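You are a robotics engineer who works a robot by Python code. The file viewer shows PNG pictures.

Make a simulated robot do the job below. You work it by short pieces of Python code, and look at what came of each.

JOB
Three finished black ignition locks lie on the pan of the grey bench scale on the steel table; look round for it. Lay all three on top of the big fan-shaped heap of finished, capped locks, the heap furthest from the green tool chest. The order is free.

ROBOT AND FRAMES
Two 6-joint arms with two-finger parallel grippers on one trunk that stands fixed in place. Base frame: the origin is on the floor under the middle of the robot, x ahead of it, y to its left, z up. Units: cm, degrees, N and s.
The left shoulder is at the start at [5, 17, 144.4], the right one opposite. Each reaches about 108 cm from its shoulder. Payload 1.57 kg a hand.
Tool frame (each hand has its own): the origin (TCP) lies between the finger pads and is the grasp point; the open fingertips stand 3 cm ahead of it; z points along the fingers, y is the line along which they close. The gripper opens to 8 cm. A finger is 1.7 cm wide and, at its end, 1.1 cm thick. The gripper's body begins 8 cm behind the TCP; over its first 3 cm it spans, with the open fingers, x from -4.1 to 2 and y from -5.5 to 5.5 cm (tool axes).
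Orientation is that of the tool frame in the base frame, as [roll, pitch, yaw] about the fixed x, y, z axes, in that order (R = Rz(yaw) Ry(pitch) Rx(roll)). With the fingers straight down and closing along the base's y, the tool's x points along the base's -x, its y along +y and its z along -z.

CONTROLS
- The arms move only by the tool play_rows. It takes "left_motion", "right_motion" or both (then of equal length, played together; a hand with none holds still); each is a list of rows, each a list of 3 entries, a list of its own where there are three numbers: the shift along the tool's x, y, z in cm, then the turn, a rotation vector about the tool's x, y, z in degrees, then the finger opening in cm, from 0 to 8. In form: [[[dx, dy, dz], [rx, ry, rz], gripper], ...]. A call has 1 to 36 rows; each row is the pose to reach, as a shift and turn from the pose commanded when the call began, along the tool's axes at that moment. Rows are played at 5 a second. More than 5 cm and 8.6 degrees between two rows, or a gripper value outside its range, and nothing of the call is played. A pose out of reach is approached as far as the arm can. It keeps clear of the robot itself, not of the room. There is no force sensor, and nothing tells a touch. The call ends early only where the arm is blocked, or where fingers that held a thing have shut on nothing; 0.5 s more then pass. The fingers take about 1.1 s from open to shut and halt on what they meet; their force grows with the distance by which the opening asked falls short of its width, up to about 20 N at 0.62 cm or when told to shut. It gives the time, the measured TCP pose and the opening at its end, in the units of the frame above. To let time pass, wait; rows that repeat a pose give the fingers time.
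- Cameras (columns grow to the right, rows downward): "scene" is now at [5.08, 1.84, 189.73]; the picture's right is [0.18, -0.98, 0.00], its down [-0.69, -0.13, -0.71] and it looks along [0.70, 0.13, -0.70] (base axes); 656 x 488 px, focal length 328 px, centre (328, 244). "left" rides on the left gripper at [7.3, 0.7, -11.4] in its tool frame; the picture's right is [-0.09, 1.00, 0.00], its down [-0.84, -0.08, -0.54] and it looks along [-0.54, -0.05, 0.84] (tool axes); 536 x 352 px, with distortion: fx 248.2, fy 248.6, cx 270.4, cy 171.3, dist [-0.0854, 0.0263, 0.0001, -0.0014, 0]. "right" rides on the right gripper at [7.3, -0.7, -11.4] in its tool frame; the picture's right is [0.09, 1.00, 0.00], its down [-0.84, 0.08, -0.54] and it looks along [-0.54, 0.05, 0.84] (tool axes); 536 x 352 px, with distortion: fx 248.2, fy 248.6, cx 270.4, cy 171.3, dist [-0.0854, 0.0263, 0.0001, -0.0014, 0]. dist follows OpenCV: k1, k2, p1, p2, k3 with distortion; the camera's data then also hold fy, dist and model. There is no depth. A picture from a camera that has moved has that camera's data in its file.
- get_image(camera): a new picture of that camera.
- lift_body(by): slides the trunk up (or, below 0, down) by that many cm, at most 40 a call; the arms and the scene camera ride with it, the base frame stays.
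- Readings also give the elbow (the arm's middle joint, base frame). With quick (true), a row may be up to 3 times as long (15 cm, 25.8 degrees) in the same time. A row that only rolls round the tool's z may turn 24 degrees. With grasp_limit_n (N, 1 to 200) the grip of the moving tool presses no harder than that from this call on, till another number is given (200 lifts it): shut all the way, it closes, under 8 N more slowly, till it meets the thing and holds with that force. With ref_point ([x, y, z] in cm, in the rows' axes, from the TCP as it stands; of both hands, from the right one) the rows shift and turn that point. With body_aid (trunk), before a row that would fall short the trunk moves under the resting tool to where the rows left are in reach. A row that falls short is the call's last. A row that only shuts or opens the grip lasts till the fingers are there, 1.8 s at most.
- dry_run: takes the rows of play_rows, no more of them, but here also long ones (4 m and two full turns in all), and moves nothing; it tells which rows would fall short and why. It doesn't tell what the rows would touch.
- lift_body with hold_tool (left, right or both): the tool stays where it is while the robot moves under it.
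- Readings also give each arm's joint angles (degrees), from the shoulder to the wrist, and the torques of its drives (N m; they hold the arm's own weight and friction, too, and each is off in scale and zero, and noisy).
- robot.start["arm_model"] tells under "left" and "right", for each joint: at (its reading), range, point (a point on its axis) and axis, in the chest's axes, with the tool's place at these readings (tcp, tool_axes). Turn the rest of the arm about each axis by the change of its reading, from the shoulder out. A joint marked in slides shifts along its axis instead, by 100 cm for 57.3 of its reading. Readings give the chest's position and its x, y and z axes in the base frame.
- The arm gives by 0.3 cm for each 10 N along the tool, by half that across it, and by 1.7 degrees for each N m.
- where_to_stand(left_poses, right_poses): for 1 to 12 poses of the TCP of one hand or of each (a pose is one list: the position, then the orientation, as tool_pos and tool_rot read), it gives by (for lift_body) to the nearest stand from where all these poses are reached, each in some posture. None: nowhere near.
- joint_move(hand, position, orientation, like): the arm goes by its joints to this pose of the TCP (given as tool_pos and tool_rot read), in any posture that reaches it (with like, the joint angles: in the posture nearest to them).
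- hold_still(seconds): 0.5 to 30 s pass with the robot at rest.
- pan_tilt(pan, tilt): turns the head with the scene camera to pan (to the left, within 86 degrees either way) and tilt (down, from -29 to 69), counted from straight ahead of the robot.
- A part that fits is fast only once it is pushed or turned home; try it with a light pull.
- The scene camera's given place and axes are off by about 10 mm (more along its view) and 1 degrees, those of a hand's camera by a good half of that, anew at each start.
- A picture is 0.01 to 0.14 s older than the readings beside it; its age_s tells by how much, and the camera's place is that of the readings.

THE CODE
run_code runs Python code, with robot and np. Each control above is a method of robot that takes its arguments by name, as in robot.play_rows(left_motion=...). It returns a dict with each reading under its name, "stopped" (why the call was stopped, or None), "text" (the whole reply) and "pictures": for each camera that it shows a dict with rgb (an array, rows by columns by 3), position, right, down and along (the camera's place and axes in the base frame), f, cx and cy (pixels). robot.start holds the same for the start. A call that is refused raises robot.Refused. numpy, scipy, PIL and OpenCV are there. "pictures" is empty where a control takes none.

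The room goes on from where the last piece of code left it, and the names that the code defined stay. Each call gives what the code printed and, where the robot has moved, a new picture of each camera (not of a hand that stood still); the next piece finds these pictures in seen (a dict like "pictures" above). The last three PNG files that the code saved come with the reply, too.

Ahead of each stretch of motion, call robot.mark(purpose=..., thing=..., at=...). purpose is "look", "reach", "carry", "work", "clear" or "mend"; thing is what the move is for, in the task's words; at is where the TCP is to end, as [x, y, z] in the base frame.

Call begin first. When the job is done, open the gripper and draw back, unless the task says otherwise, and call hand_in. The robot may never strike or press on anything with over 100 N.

Request:
begin()

```text
The code runs in /workdir/runs/start0.
time: 0.0
left_tool_pos: [26.17, 61.58, 122.36]
left_tool_rot: [-180.0, 0.1, -179.9]
left_width: 7.99
left_joint angles: [64.7, 0.0, 3.2, 2.1, 0.0, -90.0, -64.7]
left_joint torques: [0.1, -0.05, -0.08, 0.24, -0.02, 0.0, 0.01]
left_elbow: [21.63, 52.34, 144.41]
right_tool_pos: [66.5, -5.75, 122.35]
right_tool_rot: [180.0, 0.1, -179.9]
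right_width: 7.98
right_joint angles: [-10.3, 0.0, 5.7, 7.2, 0.0, -90.0, 10.3]
right_joint torques: [0.15, 0.04, 0.22, 0.37, -0.03, -0.04, -0.01]
right_elbow: [56.52, -7.78, 144.42]
trunk travel left (down, up): [-94.9, 2.1]
chest position: [-0.01, 0.15, 144.39]
chest axes: [[1.0, 0.0, -0.0001], [0.0, 1.0, -0.0008], [0.0001, 0.0008, 1.0]]
head pan, tilt: [10.5, 44.8]
at 0 s; pictures: scene, right, left
```

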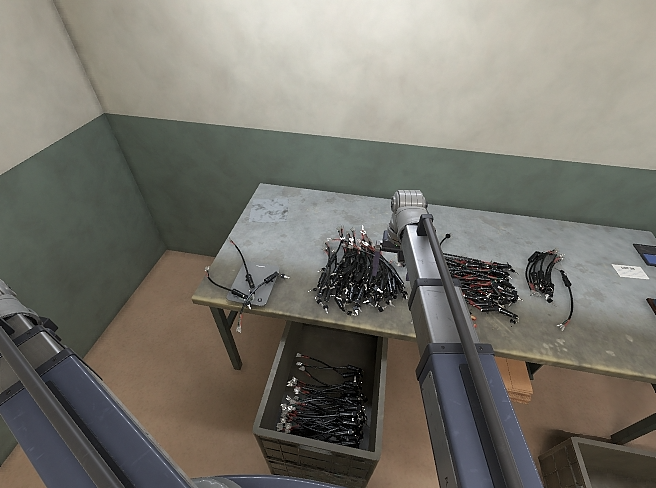

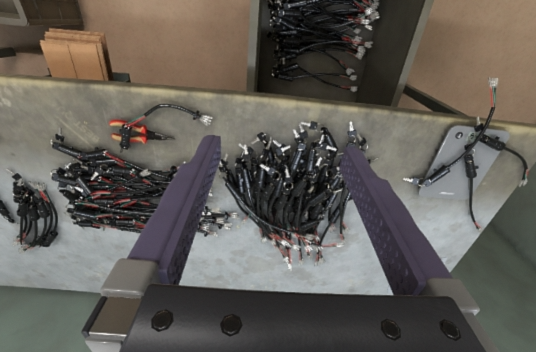

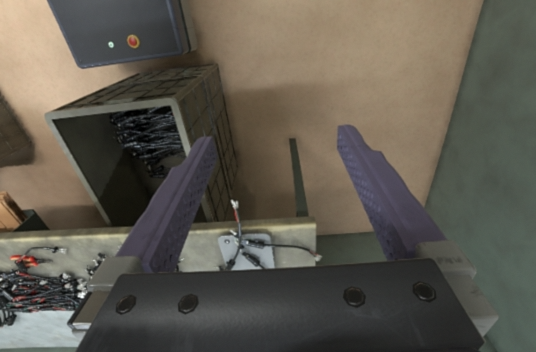

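```python
from PIL import Image
import cv2, json
print(robot.start.keys())
print(json.dumps(robot.start['arm_model'],default=str))
P=robot.start['pictures']
for k,p in P.items():
    print(k,{a:b for a,b in p.items() if a!='rgb'})
def crop(p,box,s,name):
    im=Image.fromarray(np.asarray(p['rgb']).astype(np.uint8)).crop(box)
    im=im.resize((im.width*s,im.height*s),Image.BICUBIC); im.save(name)
crop(P['scene'],(180,210,420,350),5,'a.png')
crop(P['right'],(386,60,536,250),6,'b.png')
crop(P['left'],(190,180,340,290),6,'c.png')
```

```text
dict_keys(['stopped', 'text', 'time', 'left_tool_pos', 'left_tool_rot', 'left_width', 'left_joint angles', 'left_joint torques', 'left_elbow', 'right_tool_pos', 'right_tool_rot', 'right_width', 'right_joint angles', 'right_joint torques', 'right_elbow', 'trunk travel left (down, up)', 'chest position', 'chest axes', 'head pan, tilt', 'pictures', 'arm_model'])
{"left": {"at": [64.66, 0.0, 3.17, 2.06, 0.0, -90.0, -64.66], "range": [[-107.0, 107.0], [0.0, 0.0], [0.0, 14.0], [0.0, 14.0], [-164.0, 164.0], [-115.0, 115.0], [-172.0, 172.0]], "point": [[4.99, 16.9, -10.92], [4.99, 16.89, 0.08], [19.34, 47.2, 0.11], [21.74, 52.26, 0.11], [21.74, 52.26, 0.11], [26.02, 61.3, 0.12], [26.02, 61.31, -6.38]], "axis": [[-0.0001, -0.0008, 1.0], [0.0, 0.0, 0.0], [0.428, 0.9038, 0.0007], [0.428, 0.9038, 0.0007], [-0.428, -0.9038, -0.0007], [0.9038, -0.428, -0.0003], [0.0, -0.0007, 1.0]], "slides": [false, false, true, true, false, false, false], "tcp": [26.02, 61.32, -21.88], "tool_axes": [[-1.0, 0.0, 0.0], [0.0, 1.0, 0.0007], [0.0, 0.0007, -1.0]]}, "right": {"at": [-10.31, 0.0, 5.71, 7.22, 0.0, -90.0, 10.3], "range": [[-107.0, 107.0], [0.0, 0.0], [0.0, 14.0], [0.0, 14.0], [-164.0, 164.0], [-115.0, 115.0], [-172.0, 172.0]], "point": [[4.99, -17.1, -10.94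], [4.99, -17.11, 0.06], [42.34, -10.32, 0.06], [56.7, -7.71, 0.07], [56.7, -7.71, 0.07], [66.54, -5.92, 0.07], [66.54, -5.91, -6.43]], "axis": [[0.0001, 0.0008, -1.0], [0.0, 0.0, 0.0], [0.9839, 0.1789, 0.0002], [0.9839, 0.1789, 0.0002], [0.9839, 0.1789, 0.0002], [0.1789, -0.9839, -0.0007], [0.0001, 0.0007, -1.0]], "slides": [false, false, true, true, false, false, false], "tcp": [66.54, -5.9, -21.93], "tool_axes": [[-1.0, 0.0, -0.0001], [0.0, 1.0, 0.0007], [0.0001, 0.0007, -1.0]]}}
scene {'position': array([  5.08,   1.84, 189.73]), 'right': array([ 1.831e-01, -9.831e-01,  7.000e-04]), 'down': array([-0.6927, -0.1295, -0.7095]), 'along': array([ 0.6976,  0.1294, -0.7047]), 'f': 328.1, 'cx': 328.0, 'cy': 244.0, 'age_s': 0.045}
right {'position': array([ 59.32,  -6.44, 133.76]), 'right': array([-0.0919,  0.9957, -0.002 ]), 'down': array([0.8372, 0.0784, 0.5412]), 'along': array([ 0.539 ,  0.048 , -0.8409]), 'f': 248.2, 'cx': 270.4, 'cy': 171.3, 'fy': 248.6, 'dist': array([-0.0854,  0.0263,  0.0001, -0.0014,  0.    ]), 'model': 'radial', 'age_s': 0.04}
left {'position': array([ 18.71,  62.19, 133.74]), 'right': array([ 0.0919,  0.9958, -0.0018]), 'down': array([ 0.8369, -0.0762,  0.5419]), 'along': array([ 0.5396, -0.0513, -0.8404]), 'f': 248.2, 'cx': 270.4, 'cy': 171.3, 'fy': 248.6, 'dist': array([-0.0854,  0.0263,  0.0001, -0.0014,  0.    ]), 'model': 'radial', 'age_s': 0.033}
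at 0 s; pictures: a.png, b.png, c.png
```

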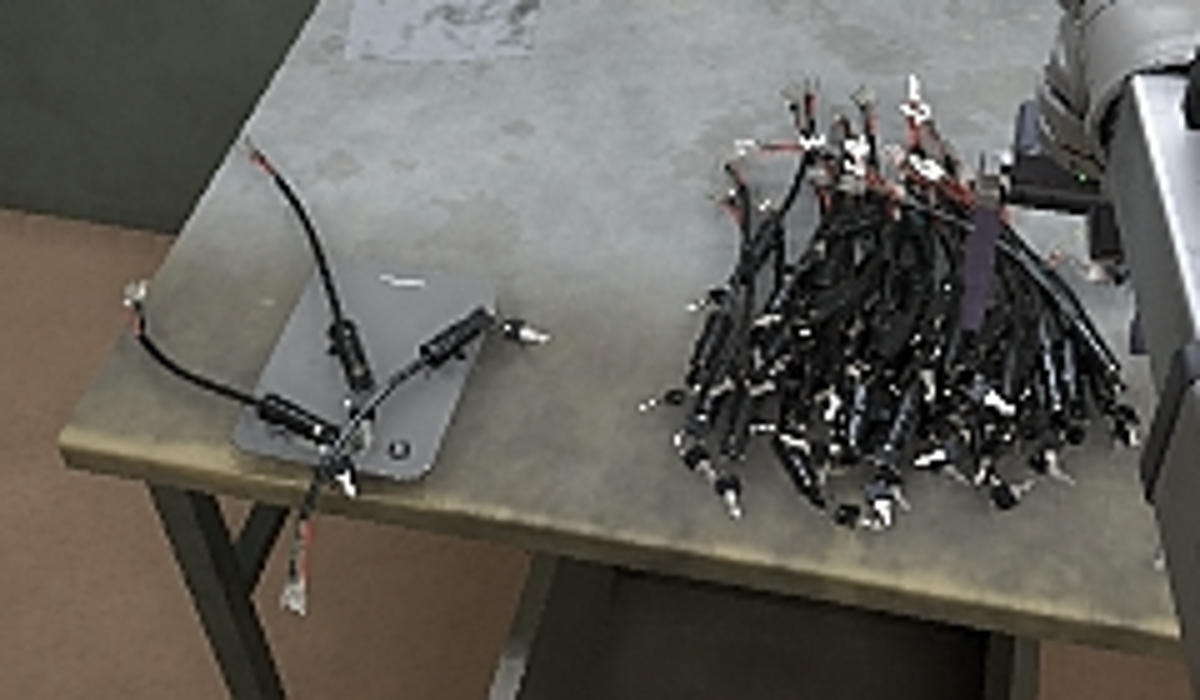

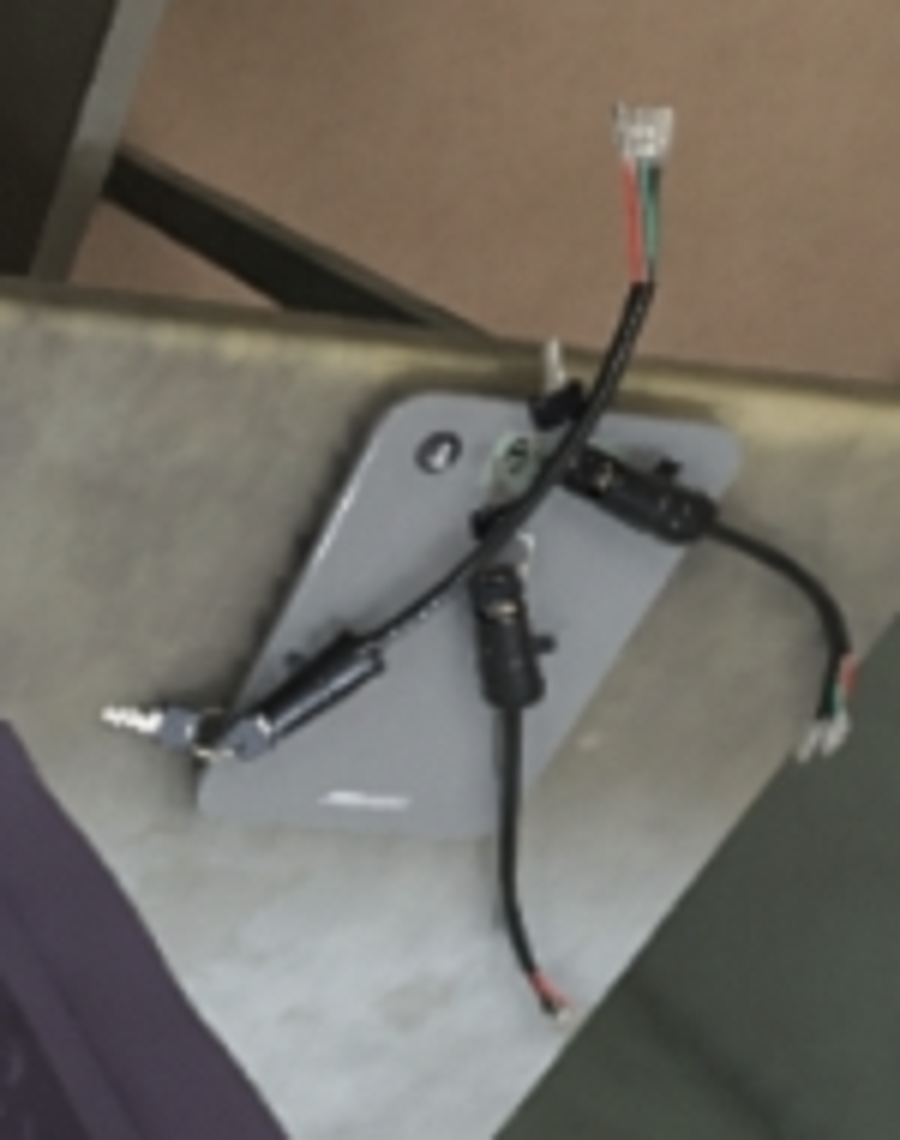

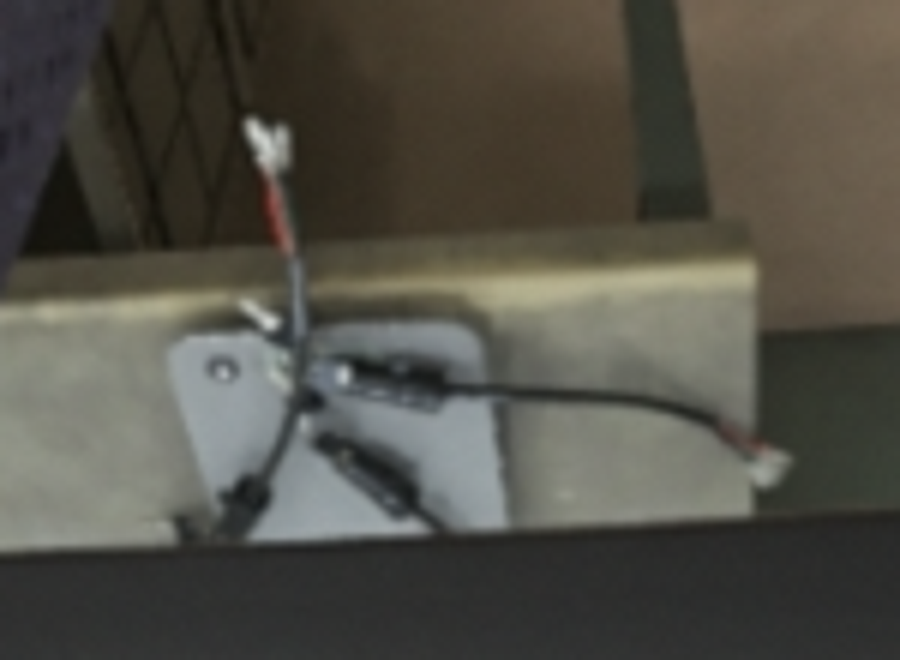

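```python
def ray(p,u,v):
    if 'dist' in p and p.get('dist') is not None:
        K=np.array([[p['f'],0,p['cx']],[0,p['fy'],p['cy']],[0,0,1.]])
        x,y=cv2.undistortPoints(np.array([[[u,v]]],float),K,np.array(p['dist'],float))[0,0]
    else:
        x,y=(u-p['cx'])/p['f'],(v-p['cy'])/p['f']
    d=np.array(p['along'])+x*np.array(p['right'])+y*np.array(p['down'])
    return np.array(p['position'],float),d/np.linalg.norm(d)
def tri(*obs):
    A=np.zeros((3,3));b=np.zeros(3);R=[]
    for p,u,v in obs:
        o,d=ray(p,u,v);M=np.eye(3)-np.outer(d,d);A+=M;b+=M@o;R.append((o,M))
    X=np.linalg.solve(A,b)
    return X.round(2),[round(float(np.linalg.norm(M@(X-o))),2) for o,M in R]
def onz(p,u,v,z):
    o,d=ray(p,u,v);return (o+d*(z-o[2])/d[2]).round(2)
def proj(p,X):
    X=np.atleast_2d(np.array(X,float))-p['position']
    c=np.stack([X@p['right'],X@p['down'],X@p['along']],1)
    K=np.array([[p['f'],0,p['cx']],[0,p.get('fy',p['f']),p['cy']],[0,0,1.]])
    uv,_=cv2.projectPoints(c,np.zeros(3),np.zeros(3),K,np.array(p.get('dist',np.zeros(5)),float))
    return uv[:,0]
S=lambda u,v:(P['scene'],180+u/5-.5,210+v/5-.5)
Rr=lambda u,v:(P['right'],386+u/6-.5,60+v/6-.5)
L=lambda u,v:(P['left'],190+u/6-.5,180+v/6-.5)
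print('button',tri(S(399,450),Rr(438,452),L(222,370)))
print('conn A',tri(S(293,597),Rr(645,130),L(268,145)))
print('conn C',tri(S(135,293),Rr(825,738),L(768,466)))
print('C body cable end',tri(S(260,405),Rr(712,522),L(445,388)))
print('B body cable end',tri(S(340,323),Rr(513,705),L(412,503)))
print('A body cable end',tri(S(425,357),Rr(368,650),L(255,487)))
print('table corner',tri(S(62,432),L(755,262)))
print('B tip',tri(S(250,150),Rr(562,1015)))
robot.mark(purpose='look',thing='green tool chest',at=robot.start['right_tool_pos'])
r=robot.pan_tilt(pan=-45,tilt=35)
print(r['text'])
```

```text
button (array([78.56, 42.93, 79.28]), [1.23, 0.81, 0.6])
conn A (array([65.66, 47.43, 76.31]), [1.32, 0.82, 0.72])
conn C (array([91.72, 72.6 , 77.54]), [1.28, 0.75, 0.66])
C body cable end (array([79.54, 55.  , 80.91]), [1.18, 0.81, 0.64])
B body cable end (array([89.63, 51.93, 80.29]), [1.21, 0.81, 0.57])
A body cable end (array([87.33, 43.35, 80.43]), [1.29, 0.91, 0.6])
table corner (array([73.47, 70.9 , 79.91]), [0.43, 0.43])
B tip (array([113.68,  72.6 ,  74.68]), [0.49, 0.49])
time: 1.6
left_tool_pos: [26.2, 61.58, 122.36]
left_tool_rot: [-179.9, 0.1, -179.9]
left_width: 7.99
left_joint angles: [64.6, 0.0, 3.2, 2.1, 0.0, -90.0, -64.6]
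left_joint torques: [0.03, -0.06, -0.21, 0.1, -0.03, 0.01, 0.01]
left_elbow: [21.67, 52.39, 144.45]
right_tool_pos: [66.53, -5.75, 122.35]
right_tool_rot: [-179.9, 0.1, -179.9]
right_width: 7.98
right_joint angles: [-10.3, 0.0, 5.7, 7.2, 0.0, -90.0, 10.3]
right_joint torques: [0.13, 0.02, 0.1, 0.27, 0.0, -0.04, 0.0]
right_elbow: [56.52, -7.78, 144.42]
trunk travel left (down, up): [-94.9, 2.1]
chest position: [-0.01, 0.15, 144.39]
chest axes: [[1.0, 0.0, -0.0001], [0.0, 1.0, -0.0008], [0.0001, 0.0008, 1.0]]
head pan, tilt: [-45.0, 35.0]
at 2 s; pictures: scene
```

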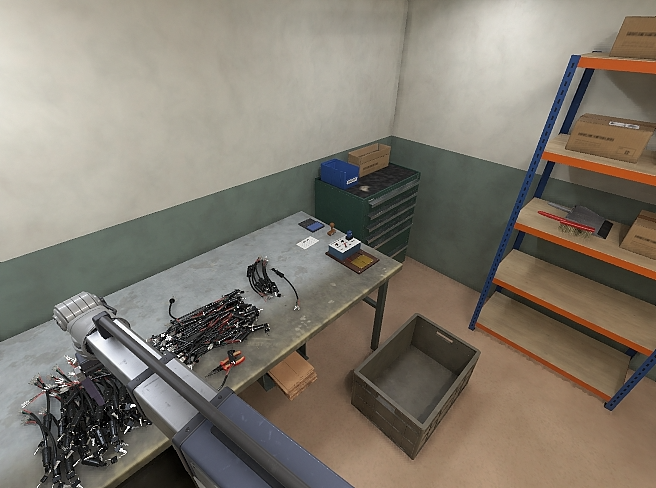

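```python
S1=seen['scene']
robot.mark(purpose='look',thing='bench scale and fan-shaped heap',at=robot.start['left_tool_pos'])
r=robot.pan_tilt(pan=18,tilt=50)
S2=robot.get_image(camera='scene')['pictures']['scene']
print({a:b for a,b in S2.items() if a!='rgb'})
crop(P['right'],(200,100,390,280),6,'a.png')
for n,(u,v) in dict(top=(295,265),left=(222,165),right=(365,140),front=(305,125),ctr=(290,195)).items():
    print(n,onz(P['right'],u,v,77),onz(P['right'],u,v,82))
for u,v in [(100,80),(250,94),(420,110),(530,125)]: print('edge',onz(P['right'],u,v,76))
for u,v in [(193,297),(300,318),(410,336),(640,374)]: print('edge',onz(P['scene'],u,v,76))
```

```text
{'position': array([  4.26,   2.83, 188.91]), 'right': array([ 3.093e-01, -9.510e-01,  7.000e-04]), 'down': array([-0.7291, -0.2376, -0.6418]), 'along': array([ 0.6105,  0.198 , -0.7669]), 'f': 328.1, 'cx': 328.0, 'cy': 244.0, 'age_s': 0.048}
top [135.31   9.5   77.  ] [128.62   8.09  82.  ]
left [ 94.91 -16.32  77.  ] [ 91.78 -15.45  82.  ]
right [84.03 19.94 77.  ] [81.85 17.62 82.  ]
front [81.57  3.97 77.  ] [79.61  3.06 82.  ]
ctr [103.3    3.21  77.  ] [99.43  2.36 82.  ]
edge [ 74.96 -44.8   76.  ]
edge [75.56 -9.81 76.  ]
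edge [75.08 31.89 76.  ]
edge [75.57 63.6  76.  ]
edge [75.9  73.02 76.  ]
edge [74.22 26.05 76.  ]
edge [ 74.2  -17.37  76.  ]
edge [ 74.03 -97.07  76.  ]
at 3 s; pictures: scene, a.png
```

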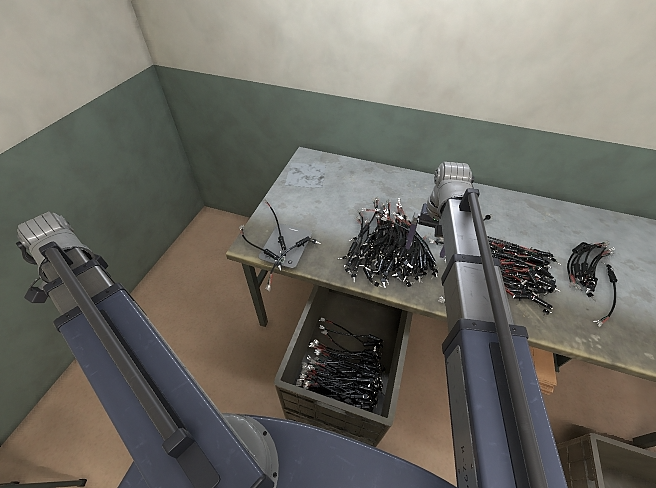

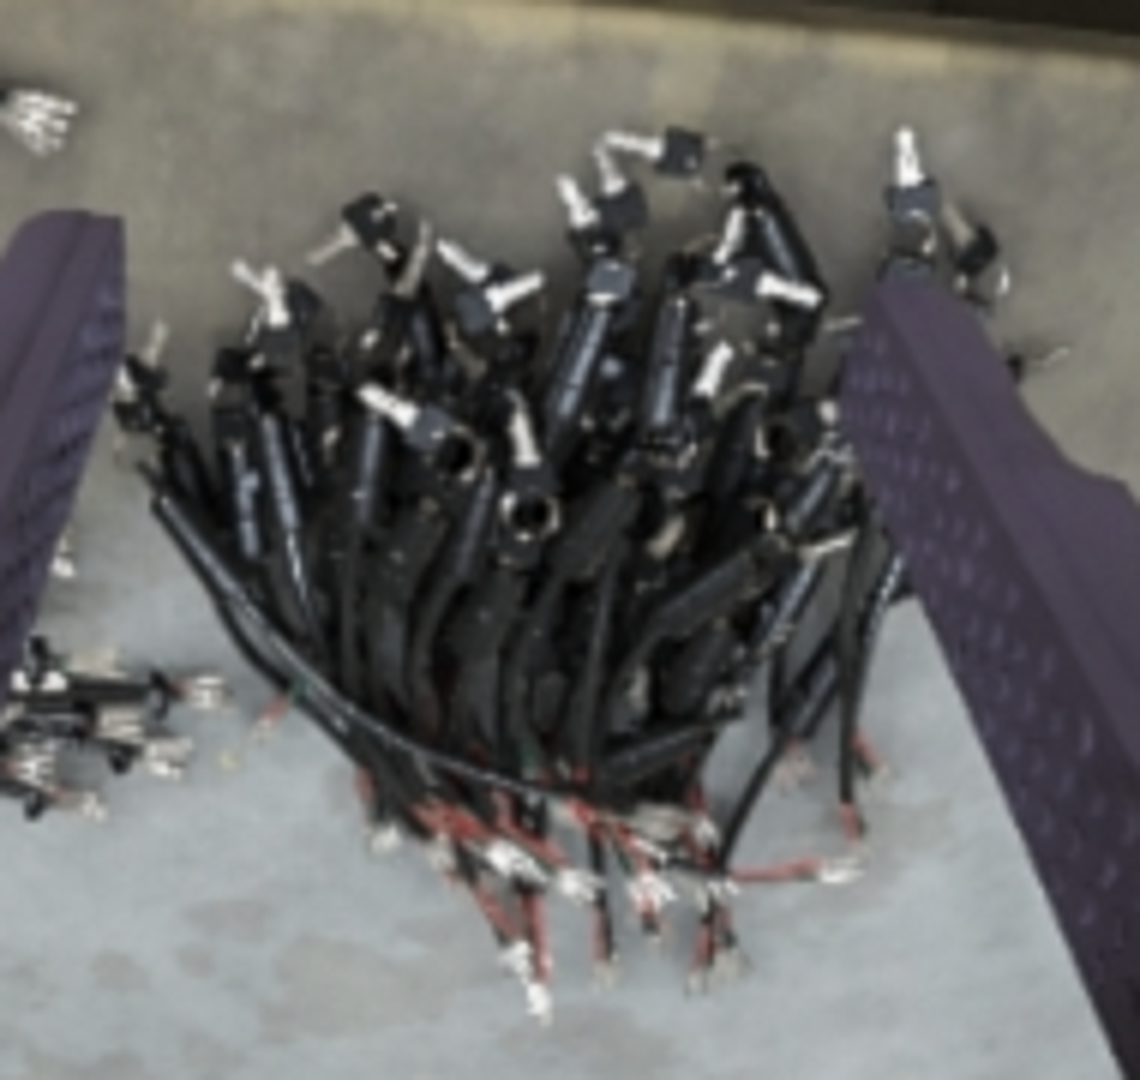

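```python
from scipy.spatial.transform import Rotation as Rot, Slerp
def Rm(rpy): return Rot.from_euler('xyz',rpy,degrees=True)
cur={'left':(np.array(r['left_tool_pos']),Rm(r['left_tool_rot'])),'right':(np.array(r['right_tool_pos']),Rm(r['right_tool_rot']))}
def row(h,p,R,g):
    p0,R0=cur[h]
    return [R0.inv().apply(np.array(p,float)-p0).tolist(),(R0.inv()*R).as_rotvec(degrees=True).tolist(),float(g)]
for p in [(80,45,122.36),(80,45,119),(80,45,110),(88,41,95),(90,41,80),(96,3,90)]:
    d=robot.dry_run(left_motion=[row('left',p,Rm([180,0,140]),8)])
    print(p,d['text'],'\n')
print(robot.where_to_stand(left_poses=[[90,41,80,180,0,140]])['text'])
print(robot.where_to_stand(left_poses=[[90,41,80,180,0,140],[90,41,95,180,0,140]])['text'])
```

```text
(80, 45, 122.36) every row is in reach 

(80, 45, 119) left hand would fall short: row 1 (row 1: the arm can't take that pose from this posture; short by 51.7 cm and 36.0 degrees; no clear posture reaches the last pose from here; with body_aid the robot looks for a place from which the rows are in reach) 

(80, 45, 110) left hand would fall short: row 1 (row 1: the arm can't take that pose from this posture; short by 56.5 cm and 40.0 degrees; no clear posture reaches the last pose from here; with body_aid the robot looks for a place from which the rows are in reach) 

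(88, 41, 95) left hand would fall short: row 1 (row 1: the arm can't take that pose from this posture; short by 70.4 cm and 40.0 degrees; no clear posture reaches the last pose from here; with body_aid the robot looks for a place from which the rows are in reach) 

(90, 41, 80) left hand would fall short: row 1 (row 1: the arm can't take that pose from this posture; short by 79.1 cm and 40.0 degrees; no clear posture reaches the last pose from here; with body_aid the robot looks for a place from which the rows are in reach) 

(96, 3, 90) left hand would fall short: row 1 (row 1: the arm can't take that pose from this posture; short by 96.3 cm and 40.0 degrees; no clear posture reaches the last pose from here; with body_aid the robot looks for a place from which the rows are in reach) 

by: None
by: None
at 3 s; pictures: scene
```

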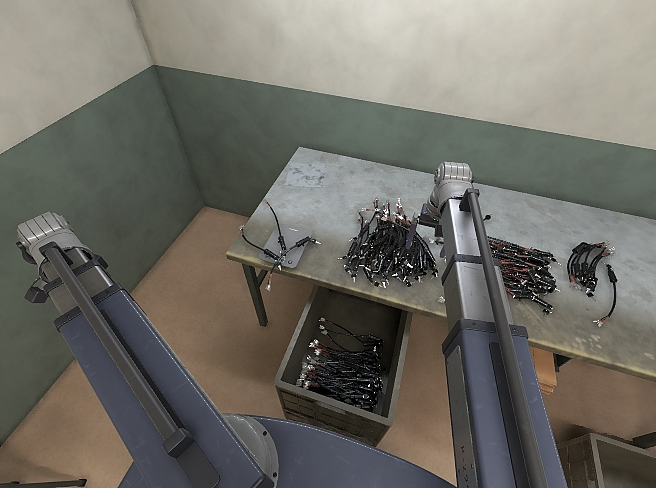

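```python
for p in [(80,45,122),(80,45,121.5),(80,45,120.5),(80,45,123.5),(86,41,122.36),(88,41,122.36),(89,41,122.36),(90,41,122.36),(91,41,122.36)]:
    d=robot.dry_run(left_motion=[row('left',p,Rm([180,0,140]),8)])
    print(p,d['text'],'\n')
print(robot.where_to_stand(left_poses=[[80,41,80,180,0,140]])['text'])
print(robot.where_to_stand(left_poses=[[80,41,80,180,0,140],[80,41,83,180,0,140]])['text'])
AM=robot.start['arm_model']
def fk(h,q,rd):
    m=AM[h];p=np.array(m['tcp'],float);R=np.array(m['tool_axes'],float).T
    for i in range(6,-1,-1):
        a=np.array(m['axis'][i],float)
        if np.linalg.norm(a)<.5: continue
        a/=np.linalg.norm(a);d=q[i]-m['at'][i]
        if m['slides'][i]: p=p+a*d*100/57.3
        else:
            Q=Rot.from_rotvec(a*np.radians(d)).as_matrix();o=np.array(m['point'][i]);p=o+Q@(p-o);R=Q@R
    C=np.array(rd['chest axes'],float).T
    return np.array(rd['chest position'])+C@p,Rot.from_matrix(C@R)
for h in ('left','right'):
    p,R=fk(h,r[h+'_joint angles'],r);print(p,R.as_euler('xyz',degrees=True))
for q in ([16,0,14,14,0,-90,0],[16,0,13.5,13.5,0,-80,0],[16,0,13.5,13.5,0,-80,120],[-9,0,13.5,13.5,0,-70,9]):
    p,R=fk('left',q,r);print(p.round(2),R.as_euler('xyz',degrees=True).round(1),robot.dry_run(left_motion=[row('left',p,R,8)])['text'])
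```

```text
(80, 45, 122) left hand would fall short: row 1 (row 1: the arm can't take that pose from this posture; short by 36.3 cm and 26.0 degrees; no clear posture reaches the last pose from here; with body_aid the robot looks for a place from which the rows are in reach) 

(80, 45, 121.5) left hand would fall short: row 1 (row 1: the arm can't take that pose from this posture; short by 43.5 cm and 31.0 degrees; no clear posture reaches the last pose from here; with body_aid the robot looks for a place from which the rows are in reach) 

(80, 45, 120.5) left hand would fall short: row 1 (row 1: the arm can't take that pose from this posture; short by 47.2 cm and 33.0 degrees; no clear posture reaches the last pose from here; with body_aid the robot looks for a place from which the rows are in reach) 

(80, 45, 123.5) left hand would fall short: row 1 (row 1: the arm can't take that pose from this posture; short by 49.2 cm and 35.0 degrees; no clear posture reaches the last pose from here; with body_aid the robot looks for a place from which the rows are in reach) 

(86, 41, 122.36) every row is in reach 

(88, 41, 122.36) every row is in reach 

(89, 41, 122.36) every row is in reach 

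(90, 41, 122.36) left hand would fall short: row 1 (row 1: joint 2, 3 at its end (1 is at the shoulder); short by 0.8 cm and 0.0 degrees; no clear posture reaches the last pose from here; with body_aid the robot looks for a place from which the rows are in reach) 

(91, 41, 122.36) left hand would fall short: row 1 (row 1: joint 2, 3 at its end (1 is at the shoulder); short by 1.9 cm and 1.0 degrees; no clear posture reaches the last pose from here; with body_aid the robot looks for a place from which the rows are in reach) 

by: None
by: None
[ 26.10670946  61.54080521 122.45833396] [-1.79994276e+02 -5.73557295e-03  1.79999998e+02]
[ 66.47824623  -5.78764369 122.45806817] [-1.79994270e+02  2.00540334e-10  1.79990000e+02]
[ 90.41  41.54 122.46] [ 180.   -0. -164.] left hand would fall short: row 1 (row 1: joint 2, 3 at its end (1 is at the shoulder); short by 1.3 cm and 0.0 degrees; no clear posture reaches the last pose from here; with body_aid the robot looks for a place from which the rows are in reach)
[ 92.41  42.11 122.79] [ 180.   10. -164.] every row is in reach
[ 92.41  42.11 122.79] [-171.3   -5.   -44.4] left hand would fall short: row 1 (row 1: joint 2 at its end (1 is at the shoulder); short by 3.4 cm and 6.0 degrees; no clear posture reaches the last pose from here; with body_aid the robot looks for a place from which the rows are in reach)
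[ 98.47   2.23 123.78] [-176.7   19.7 -179.4] left hand would fall short: row 1 (row 1: the arm can't take that pose from this posture; short by 33.2 cm and 7.0 degrees; no clear posture reaches the last pose from here; with body_aid the robot looks for a place from which the rows are in reach)
at 3 s; pictures: scene
```

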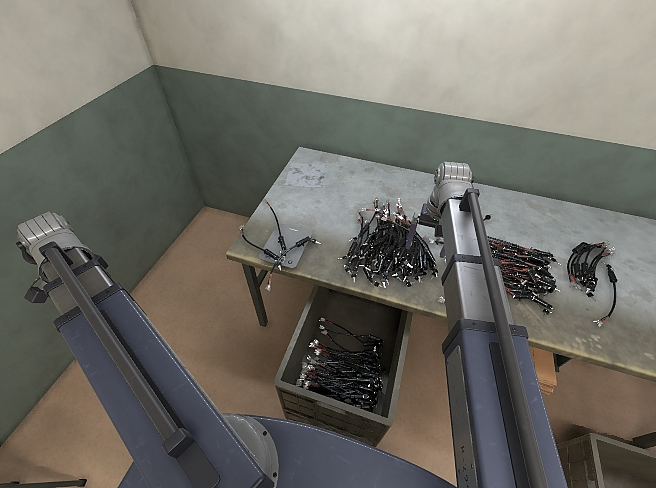

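```python
from scipy.optimize import least_squares
rd=r
Q={h:np.array(rd[h+'_joint angles'],float) for h in ('left','right')}
def ik(h,xy,yaw,tilt=0.,roll=0.,ahead=0.,q7=None):
    # joints that put the point 'ahead' cm past the TCP over xy, tool x heading = yaw
    def mk(v): return np.array([v[0],0,v[1],v[1],roll,-90+tilt,v[2]])
    def f(v):
        p,R=fk(h,mk(v),rd);p=p+R.apply([0,0,ahead]);x=R.apply([1,0,0])
        return [p[0]-xy[0],p[1]-xy[1],(np.degrees(np.arctan2(x[1],x[0]))-yaw+180)%360-180]
    a=np.degrees(np.arctan2(xy[1]-(17 if h=='left' else -17),xy[0]-5))
    g=(yaw-180-a+180)%360-180 if q7 is None else q7
    return mk(least_squares(f,[a if h=='left' else -a,10,g]).x)
def prof(n,acc=.25):
    t=np.linspace(0,1,1001);v=np.minimum(1,np.minimum(t,1-t)/acc);s=np.cumsum(v);s/=s[-1]
    return np.interp(np.arange(1,n+1)/n,t,s)
def rows_for(h,qs,gs):
    p0,R0=fk(h,Q[h],rd);out=[];pp,Rp=p0,R0;mx=[0,0]
    for q,g in zip(qs,gs):
        p,R=fk(h,q,rd)
        mx=[max(mx[0],np.linalg.norm(p-pp)),max(mx[1],np.degrees((Rp.inv()*R).magnitude()))];pp,Rp=p,R
        out.append([R0.inv().apply(p-p0).tolist(),(R0.inv()*R).as_rotvec(degrees=True).tolist(),float(g)])
    return out,mx
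G={'left':8.,'right':8.}
def plan(tg,g=None,step=4.6,ang=8.2,nmin=3):
    g=g or {}
    for n in range(nmin,37):
        s=prof(n);kw={};ok=True
        for h,q in tg.items():
            rows,mx=rows_for(h,[Q[h]+(q-Q[h])*k for k in s],[G[h]+(g.get(h,G[h])-G[h])*k for k in s])
            kw[h+'_motion']=rows;ok&=mx[0]<=step and mx[1]<=ang
        if ok: return kw
    raise Exception('too long')
def show(x):
    print(x['stopped'],{k:x[k] for k in ('time','left_tool_pos','left_tool_rot','left_width','left_joint angles','left_joint torques','right_tool_pos','chest position')})
def go(tg,g=None,extra={},**k):
    global rd
    kw=plan(tg,g,**k);d=robot.dry_run(**kw)['text']
    if 'every row is in reach' not in d: print('NOT PLAYED',d);return None
    rd=robot.play_rows(**kw,**extra)
    for h in tg: Q[h]=tg[h].copy()
    G.update(g or {});show(rd);return rd
def lift(by):
    global rd
    rd=robot.lift_body(by=float(by));show(rd);return rd
print('A key end',tri(S(482,318),Rr(270,728)))
print('crate corner',tri((P['scene'],254,430),(P['left'],173,100)),tri((P['scene'],380,457),(P['left'],47,114)))
qa=ik('left',(89.5,41.3),-43,tilt=3,ahead=2)
qr=ik('right',(52,-24),180)
print(qa,qr)
robot.mark(purpose='reach',thing='first ignition lock (top one on the scale)',at=[89.5,41.3,82.5])
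go({'left':qa,'right':qr})
```

```text
A key end (array([93.45, 41.7 , 78.42]), [0.28, 0.28])
crate corner (array([35.51, 33.08, 65.51]), [0.83, 0.83]) (array([ 36.29, -10.3 ,  61.76]), [0.77, 0.77])
[ 16.01245344   0.          13.36961595  13.36961595   0.
 -87.         121.02210372] [  8.51121611   0.           2.1637894    2.1637894    0.
 -90.          -8.52121591]
NOT PLAYED left hand would fall short: row 14, 16, 17, 18, 19 (row 14: the arm can't take that pose from this posture; short by 1.1 cm and 2.0 degrees; no clear posture reaches the last pose from here; with body_aid the robot looks for a place from which the rows are in reach)
at 3 s; pictures: scene
```

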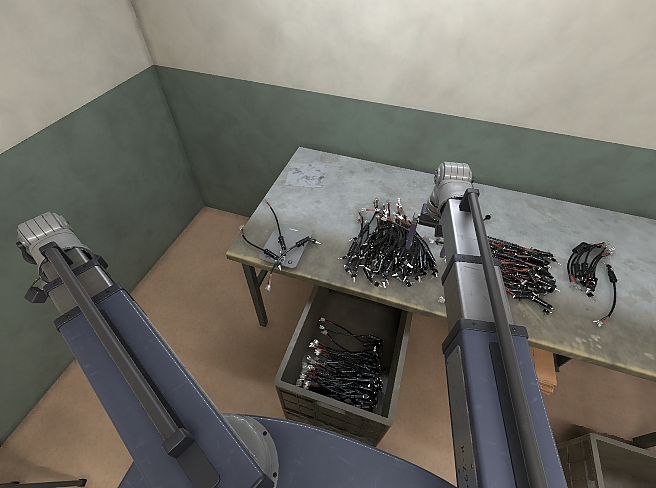

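```python
def withdz(h,rows,dz):
    p0,R0=fk(h,Q[h],rd);up=R0.inv().apply([0,0,1.]);e=np.array(rows[-1][0]);s=prof(len(rows))
    return [[(np.array(a)+up*dz*(np.dot(a,e)/np.dot(e,e) if np.dot(e,e)>25 else k)).tolist(),b,c] for (a,b,c),k in zip(rows,s)]
kw=plan({'left':qa,'right':qr})
print(len(kw['left_motion']))
for dz in np.arange(-.4,.41,.05):
    print(round(dz,2),robot.dry_run(left_motion=withdz('left',kw['left_motion'],dz),right_motion=kw['right_motion'])['text'][:150])
```

```text
23
-0.4 left hand would fall short: row 20, 23 (row 20: joint 2 at its end (1 is at the shoulder); short by 1.0 cm and 2.0 degrees; no clear posture reaches t
-0.35 every row is in reach
-0.3 every row is in reach
-0.25 every row is in reach
-0.2 left hand would fall short: row 16 (row 16: the arm can't take that pose from this posture; short by 1.2 cm and 2.0 degrees; no clear posture reaches 
-0.15 left hand would fall short: row 16 (row 16: the arm can't take that pose from this posture; short by 1.2 cm and 2.0 degrees; no clear posture reaches 
-0.1 left hand would fall short: row 16, 17 (row 16: the arm can't take that pose from this posture; short by 2.3 cm and 4.0 degrees; no clear posture reac
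-0.05 left hand would fall short: row 16, 17, 18 (row 16: the arm can't take that pose from this posture; short by 3.4 cm and 6.0 degrees; no clear posture 
-0.0 left hand would fall short: row 14, 16, 17, 18, 19 (row 14: the arm can't take that pose from this posture; short by 1.1 cm and 2.0 degrees; no clear 
0.05 left hand would fall short: row 14, 15, 16, 17, 18, 19, 21 (row 14: the arm can't take that pose from this posture; short by 1.1 cm and 2.0 degrees; n
0.1 left hand would fall short: row 14, 15, 16, 17, 18, 19, 21 (row 14: the arm can't take that pose from this posture; short by 2.1 cm and 4.0 degrees; n
0.15 left hand would fall short: row 14, 15, 16, 17, 18, 19, 20, 21, 22, 23 (row 14: the arm can't take that pose from this posture; short by 3.2 cm and 6.
0.2 left hand would fall short: row 14, 15, 16, 17, 18, 19, 20, 21, 22, 23 (row 14: the arm can't take that pose from this posture; short by 4.2 cm and 8.
0.25 left hand would fall short: row 14, 15, 16, 17, 18, 19, 20, 21, 22, 23 (row 14: the arm can't take that pose from this posture; short by 4.2 cm and 8.
0.3 left hand would fall short: row 13, 14, 15, 16, 17, 18, 19, 20, 21, 22, 23 (row 13: the arm can't take that pose from this posture; short by 1.1 cm an
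0.35 left hand would fall short: row 13, 14, 15, 16, 17, 18, 19, 20, 21, 22, 23 (row 13: the arm can't take that pose from this posture; short by 2.1 cm an
0.4 left hand would fall short: row 13, 14, 15, 16, 17, 18, 19, 20, 21, 22, 23 (row 13: the arm can't take that pose from this posture; short by 3.1 cm an
at 3 s; pictures: scene
```

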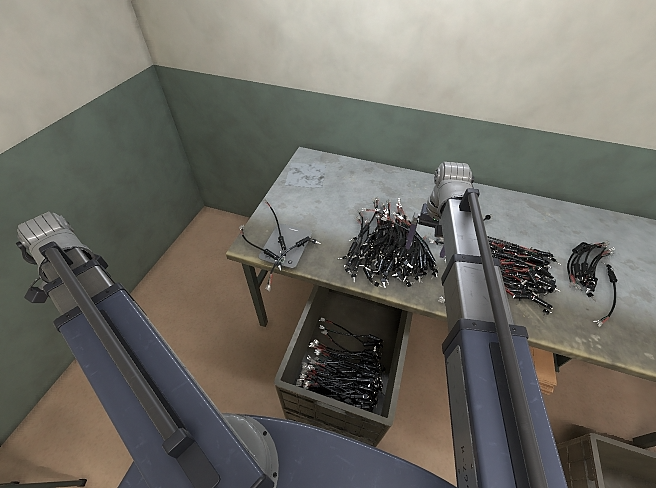

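```python
import time
def okrows(h,rows): return 'every row is in reach' in robot.dry_run(**{h+'_motion':rows})['text']
t=time.time()
for d in [(0,0),(-40,0),(-25,-25),(0,25)]:
    print(d,[round(z,2) for z in np.arange(-.4,.41,.04) if okrows('left',[[[d[0],d[1],float(z)],[0,0,0],8]])])
print(time.time()-t)
```

```text
(0, 0) [np.float64(-0.24), np.float64(-0.2), np.float64(-0.16), np.float64(-0.12), np.float64(-0.08), np.float64(-0.04), np.float64(-0.0), np.float64(0.04), np.float64(0.08), np.float64(0.12), np.float64(0.16), np.float64(0.2), np.float64(0.24), np.float64(0.28), np.float64(0.32)]
(-40, 0) [np.float64(-0.32), np.float64(-0.28), np.float64(-0.24), np.float64(-0.2), np.float64(-0.16), np.float64(-0.12), np.float64(-0.08), np.float64(-0.04), np.float64(-0.0), np.float64(0.04), np.float64(0.08)]
(-25, -25) [np.float64(-0.28), np.float64(-0.24), np.float64(-0.2), np.float64(-0.16), np.float64(-0.12), np.float64(-0.08), np.float64(-0.04), np.float64(-0.0), np.float64(0.04), np.float64(0.08), np.float64(0.12)]
(0, 25) [np.float64(-0.36), np.float64(-0.32), np.float64(-0.28), np.float64(-0.24), np.float64(-0.2), np.float64(-0.16), np.float64(-0.12), np.float64(-0.08), np.float64(-0.04), np.float64(-0.0), np.float64(0.04), np.float64(0.08)]
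18.486560106277466
at 3 s; pictures: scene
```

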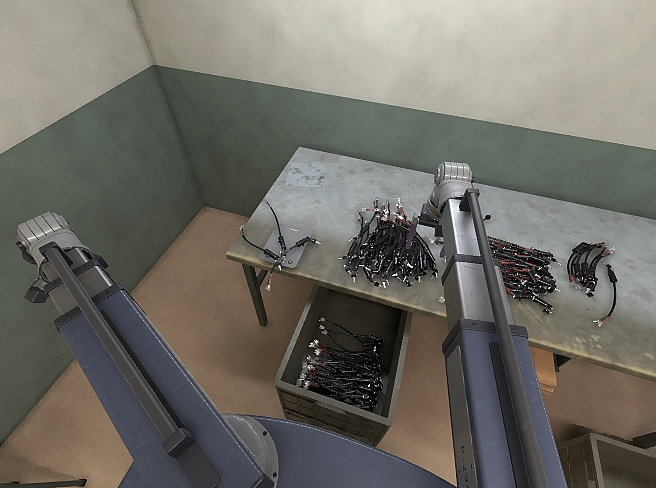

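```python
def go(tg,g=None,extra={},dzs=(0,-.1,.1,-.2,.2,-.3,.3,-.4,.4,-.5,.5),play=True,**k):
    global rd
    kw=plan(tg,g,**k);base=kw['left_motion']
    for dz in dzs:
        kw['left_motion']=withdz('left',base,dz);d=robot.dry_run(**kw)['text']
        if 'every row is in reach' in d: break
        print(dz,d[:170])
    else: print('NOT PLAYED');return None
    print('dz',dz,'rows',len(base))
    if not play: return kw
    rd=robot.play_rows(**kw,**extra)
    for h in tg: Q[h]=tg[h].copy() if not rd['stopped'] else np.array(rd[h+'_joint angles'],float)
    G.update(g or {});show(rd);return rd
robot.mark(purpose='reach',thing='first ignition lock (top one on the scale)',at=[89.5,41.3,82.5])
x=go({'left':qa,'right':qr},dzs=(-.28,))
print(x['text'])
```

```text
dz -0.28 rows 23
None {'time': 6.1, 'left_tool_pos': [54.29, 62.05, 122.29], 'left_tool_rot': [-179.7, 1.4, -117.1], 'left_width': 7.99, 'left_joint angles': [42.4, 0.0, 8.0, 7.0, -0.2, -88.5, 20.5], 'left_joint torques': [0.4, -0.05, -0.25, -0.1, 0.07, 0.09, -0.03], 'right_tool_pos': [60.51, -15.57, 122.28], 'chest position': [0.01, 0.15, 144.39]}
time: 6.1
left_tool_pos: [54.29, 62.05, 122.29]
left_tool_rot: [-179.7, 1.4, -117.1]
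left_width: 7.99
left_joint angles: [42.4, 0.0, 8.0, 7.0, -0.2, -88.5, 20.5]
left_joint torques: [0.4, -0.05, -0.25, -0.1, 0.07, 0.09, -0.03]
left_elbow: [46.62, 54.93, 144.57]
left hand out of reach, approached as far as the arm can: row 11 (row 11: the arm can't take that pose from this posture; short by 1.0 cm and 2.0 degrees)
right_tool_pos: [60.51, -15.57, 122.28]
right_tool_rot: [-179.9, 0.1, -179.9]
right_width: 7.98
right_joint angles: [-1.4, 0.0, 3.7, 5.2, 0.0, -90.0, 1.4]
right_joint torques: [-0.39, 0.05, -0.07, -0.12, -0.09, -0.07, 0.05]
right_elbow: [50.45, -15.77, 144.45]
left joints allow a turn about the tool's z of: [190.0, -150.0]
right joints allow a turn about the tool's z of: [170.0, -170.0]
trunk travel left (down, up): [-94.9, 2.1]
chest position: [0.01, 0.15, 144.39]
chest axes: [[1.0, -0.0001, -0.0002], [0.0001, 1.0, -0.0007], [0.0002, 0.0007, 1.0]]
head pan, tilt: [18.0, 50.1]
at 6 s; pictures: scene, right, left
```

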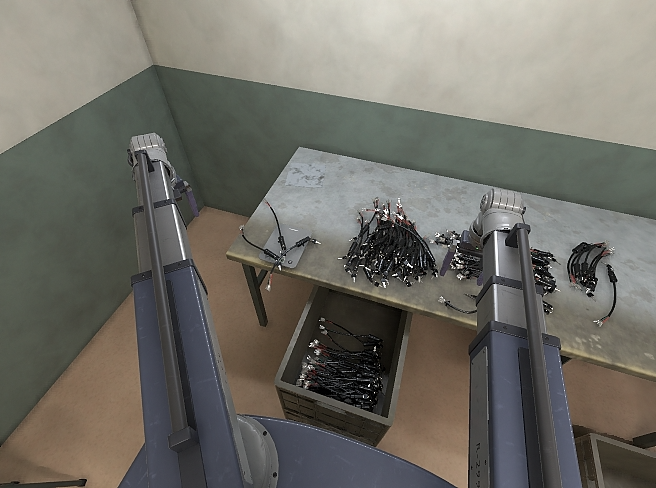

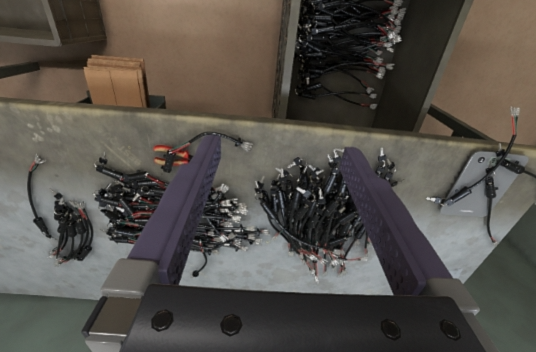

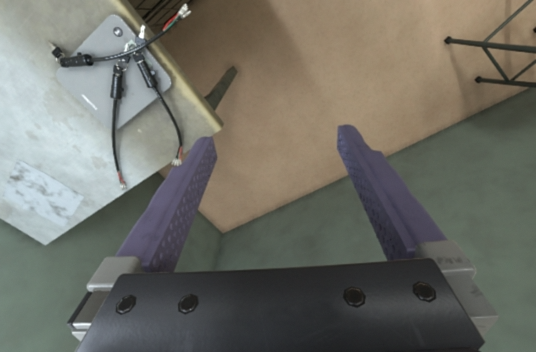

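```python
V1=dict(seen)
for h in Q: Q[h]=np.array(rd[h+'_joint angles'],float)
crop(V1['left'],(40,0,210,200),5,'a.png')
crop(V1['right'],(416,95,536,250),6,'b.png')
crop(V1['scene'],(220,185,450,305),5,'c.png')
qa[2:4]=[13.4,13.3]
for name,q in (('tilt3',qa),('tilt6',ik('left',(89.5,41.3),-43,tilt=6,ahead=2))):
    kw=plan({'left':q,'right':qr})
    for dz in np.arange(-.4,.31,.1):
        print(name,round(dz,2),robot.dry_run(left_motion=withdz('left',kw['left_motion'],dz))['text'][:150])
```

```text
tilt3 -0.4 every row is in reach
tilt3 -0.3 every row is in reach
tilt3 -0.2 every row is in reach
tilt3 -0.1 every row is in reach
tilt3 -0.0 left hand would fall short: row 13 (row 13: joint 2 at its end (1 is at the shoulder); short by 0.8 cm and 1.0 degrees; no clear posture reaches the l
tilt3 0.1 left hand would fall short: row 10, 11, 12, 13 (row 10: the arm is stretched; short by 1.1 cm and 2.0 degrees; no clear posture reaches the last pose 
tilt3 0.2 left hand would fall short: row 8, 10, 11, 12, 13 (row 8: the arm can't take that pose from this posture; short by 2.2 cm and 4.0 degrees; no clear po
tilt3 0.3 left hand would fall short: row 8, 9, 10, 11, 12, 13 (row 8: the arm can't take that pose from this posture; short by 3.3 cm and 6.0 degrees; no clear
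tilt6 -0.4 every row is in reach
tilt6 -0.3 every row is in reach
tilt6 -0.2 every row is in reach
tilt6 -0.1 every row is in reach
tilt6 -0.0 left hand would fall short: row 13 (row 13: joint 2 at its end (1 is at the shoulder); short by 0.8 cm and 1.0 degrees; no clear posture reaches the l
tilt6 0.1 left hand would fall short: row 10, 11, 12, 13 (row 10: the arm can't take that pose from this posture; short by 1.1 cm and 2.0 degrees; no clear post
tilt6 0.2 left hand would fall short: row 8, 10, 11, 12, 13 (row 8: the arm can't take that pose from this posture; short by 2.2 cm and 4.0 degrees; no clear po
tilt6 0.3 left hand would fall short: row 8, 9, 10, 11, 12, 13 (row 8: the arm can't take that pose from this posture; short by 4.4 cm and 8.0 degrees; no clear
at 6 s; pictures: scene, a.png, b.png, c.png
```

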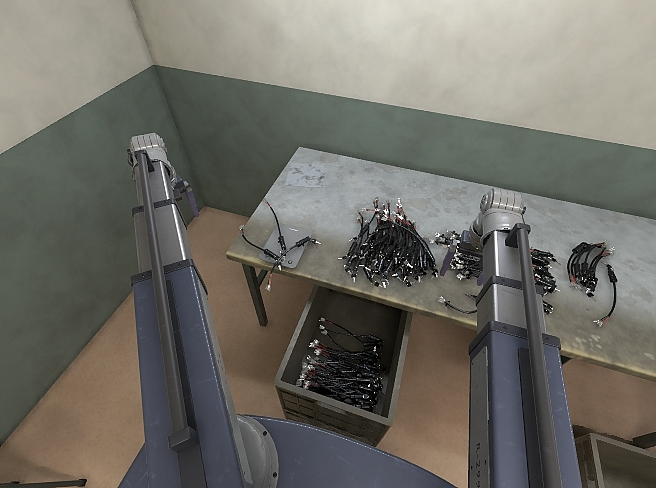

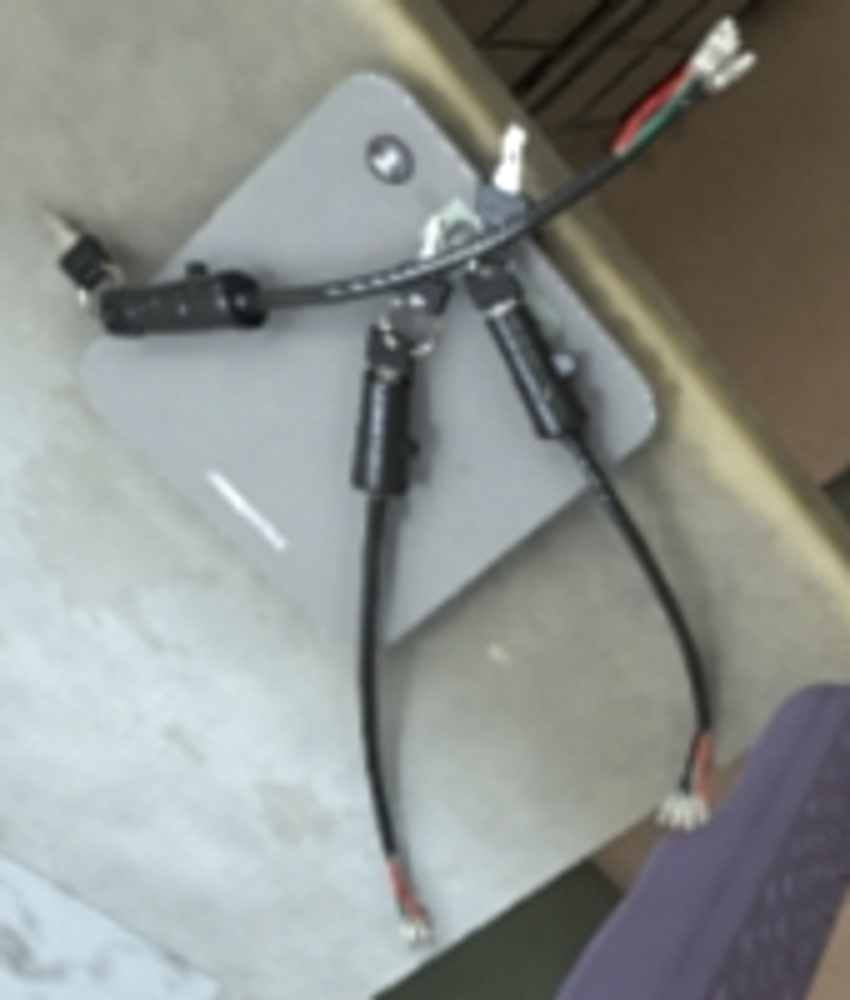

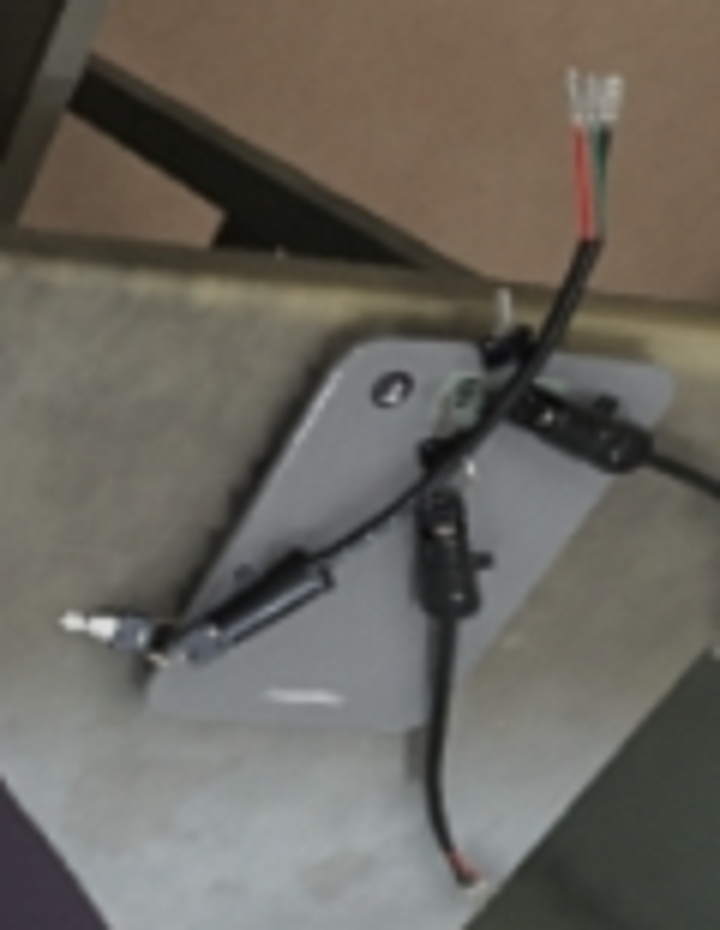

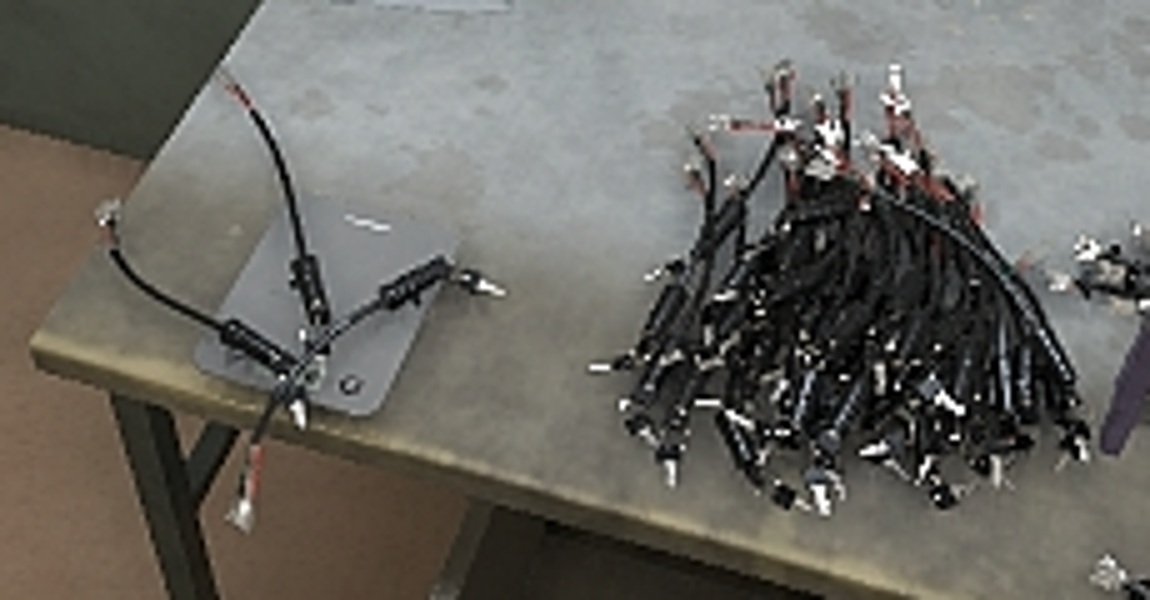

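```python
def window(h,prev,rw,up,lo=-.9,hi=.9):
    def ok(dz): return okrows(h,prev+[[(np.array(rw[0])+up*dz).tolist(),rw[1],rw[2]]])
    c=None
    for z in (0,-.2,.2,-.4,.4,-.6,.6):
        if ok(z): c=z;break
    if c is None: return None
    out=[]
    for e in (c-.64,c+.64):
        a,b=c,e
        for _ in range(4):
            m=(a+b)/2
            if ok(m): a=m
            else: b=m
        out.append((a+b)/2)
    return out
kw=plan({'left':qa,'right':qr});rows=kw['left_motion']
p0,R0=fk('left',Q['left'],rd);up=R0.inv().apply([0,0,1.])
print(p0,R0.as_euler('xyz',degrees=True),fk('left',qa,rd)[0])
print('start',window('left',[],[[0,0,0],[0,0,0],8],up))
print('yaw90',window('left',[],[[0,0,0],[0,0,-90],8],up))
print('yaw-90',window('left',[],[[0,0,0],[0,0,90],8],up))
for i in (1,3,6,9,12): print(i,window('left',[],rows[i],up))
```

```text
[ 54.25379551  62.11616036 122.4657386 ] [-179.67490612    1.47134104 -117.10432008] [ 89.35578556  41.24547428 122.48134509]
start [-0.38, 0.22]
yaw90 [-0.38, 0.14]
yaw-90 [-0.38, 0.14]
1 [-0.33999999999999997, 0.14]
3 [-0.33999999999999997, 0.14]
6 [-0.26, 0.14]
9 [-0.38, 0.06]
12 [-0.38, 0.06]
at 6 s; pictures: scene
```

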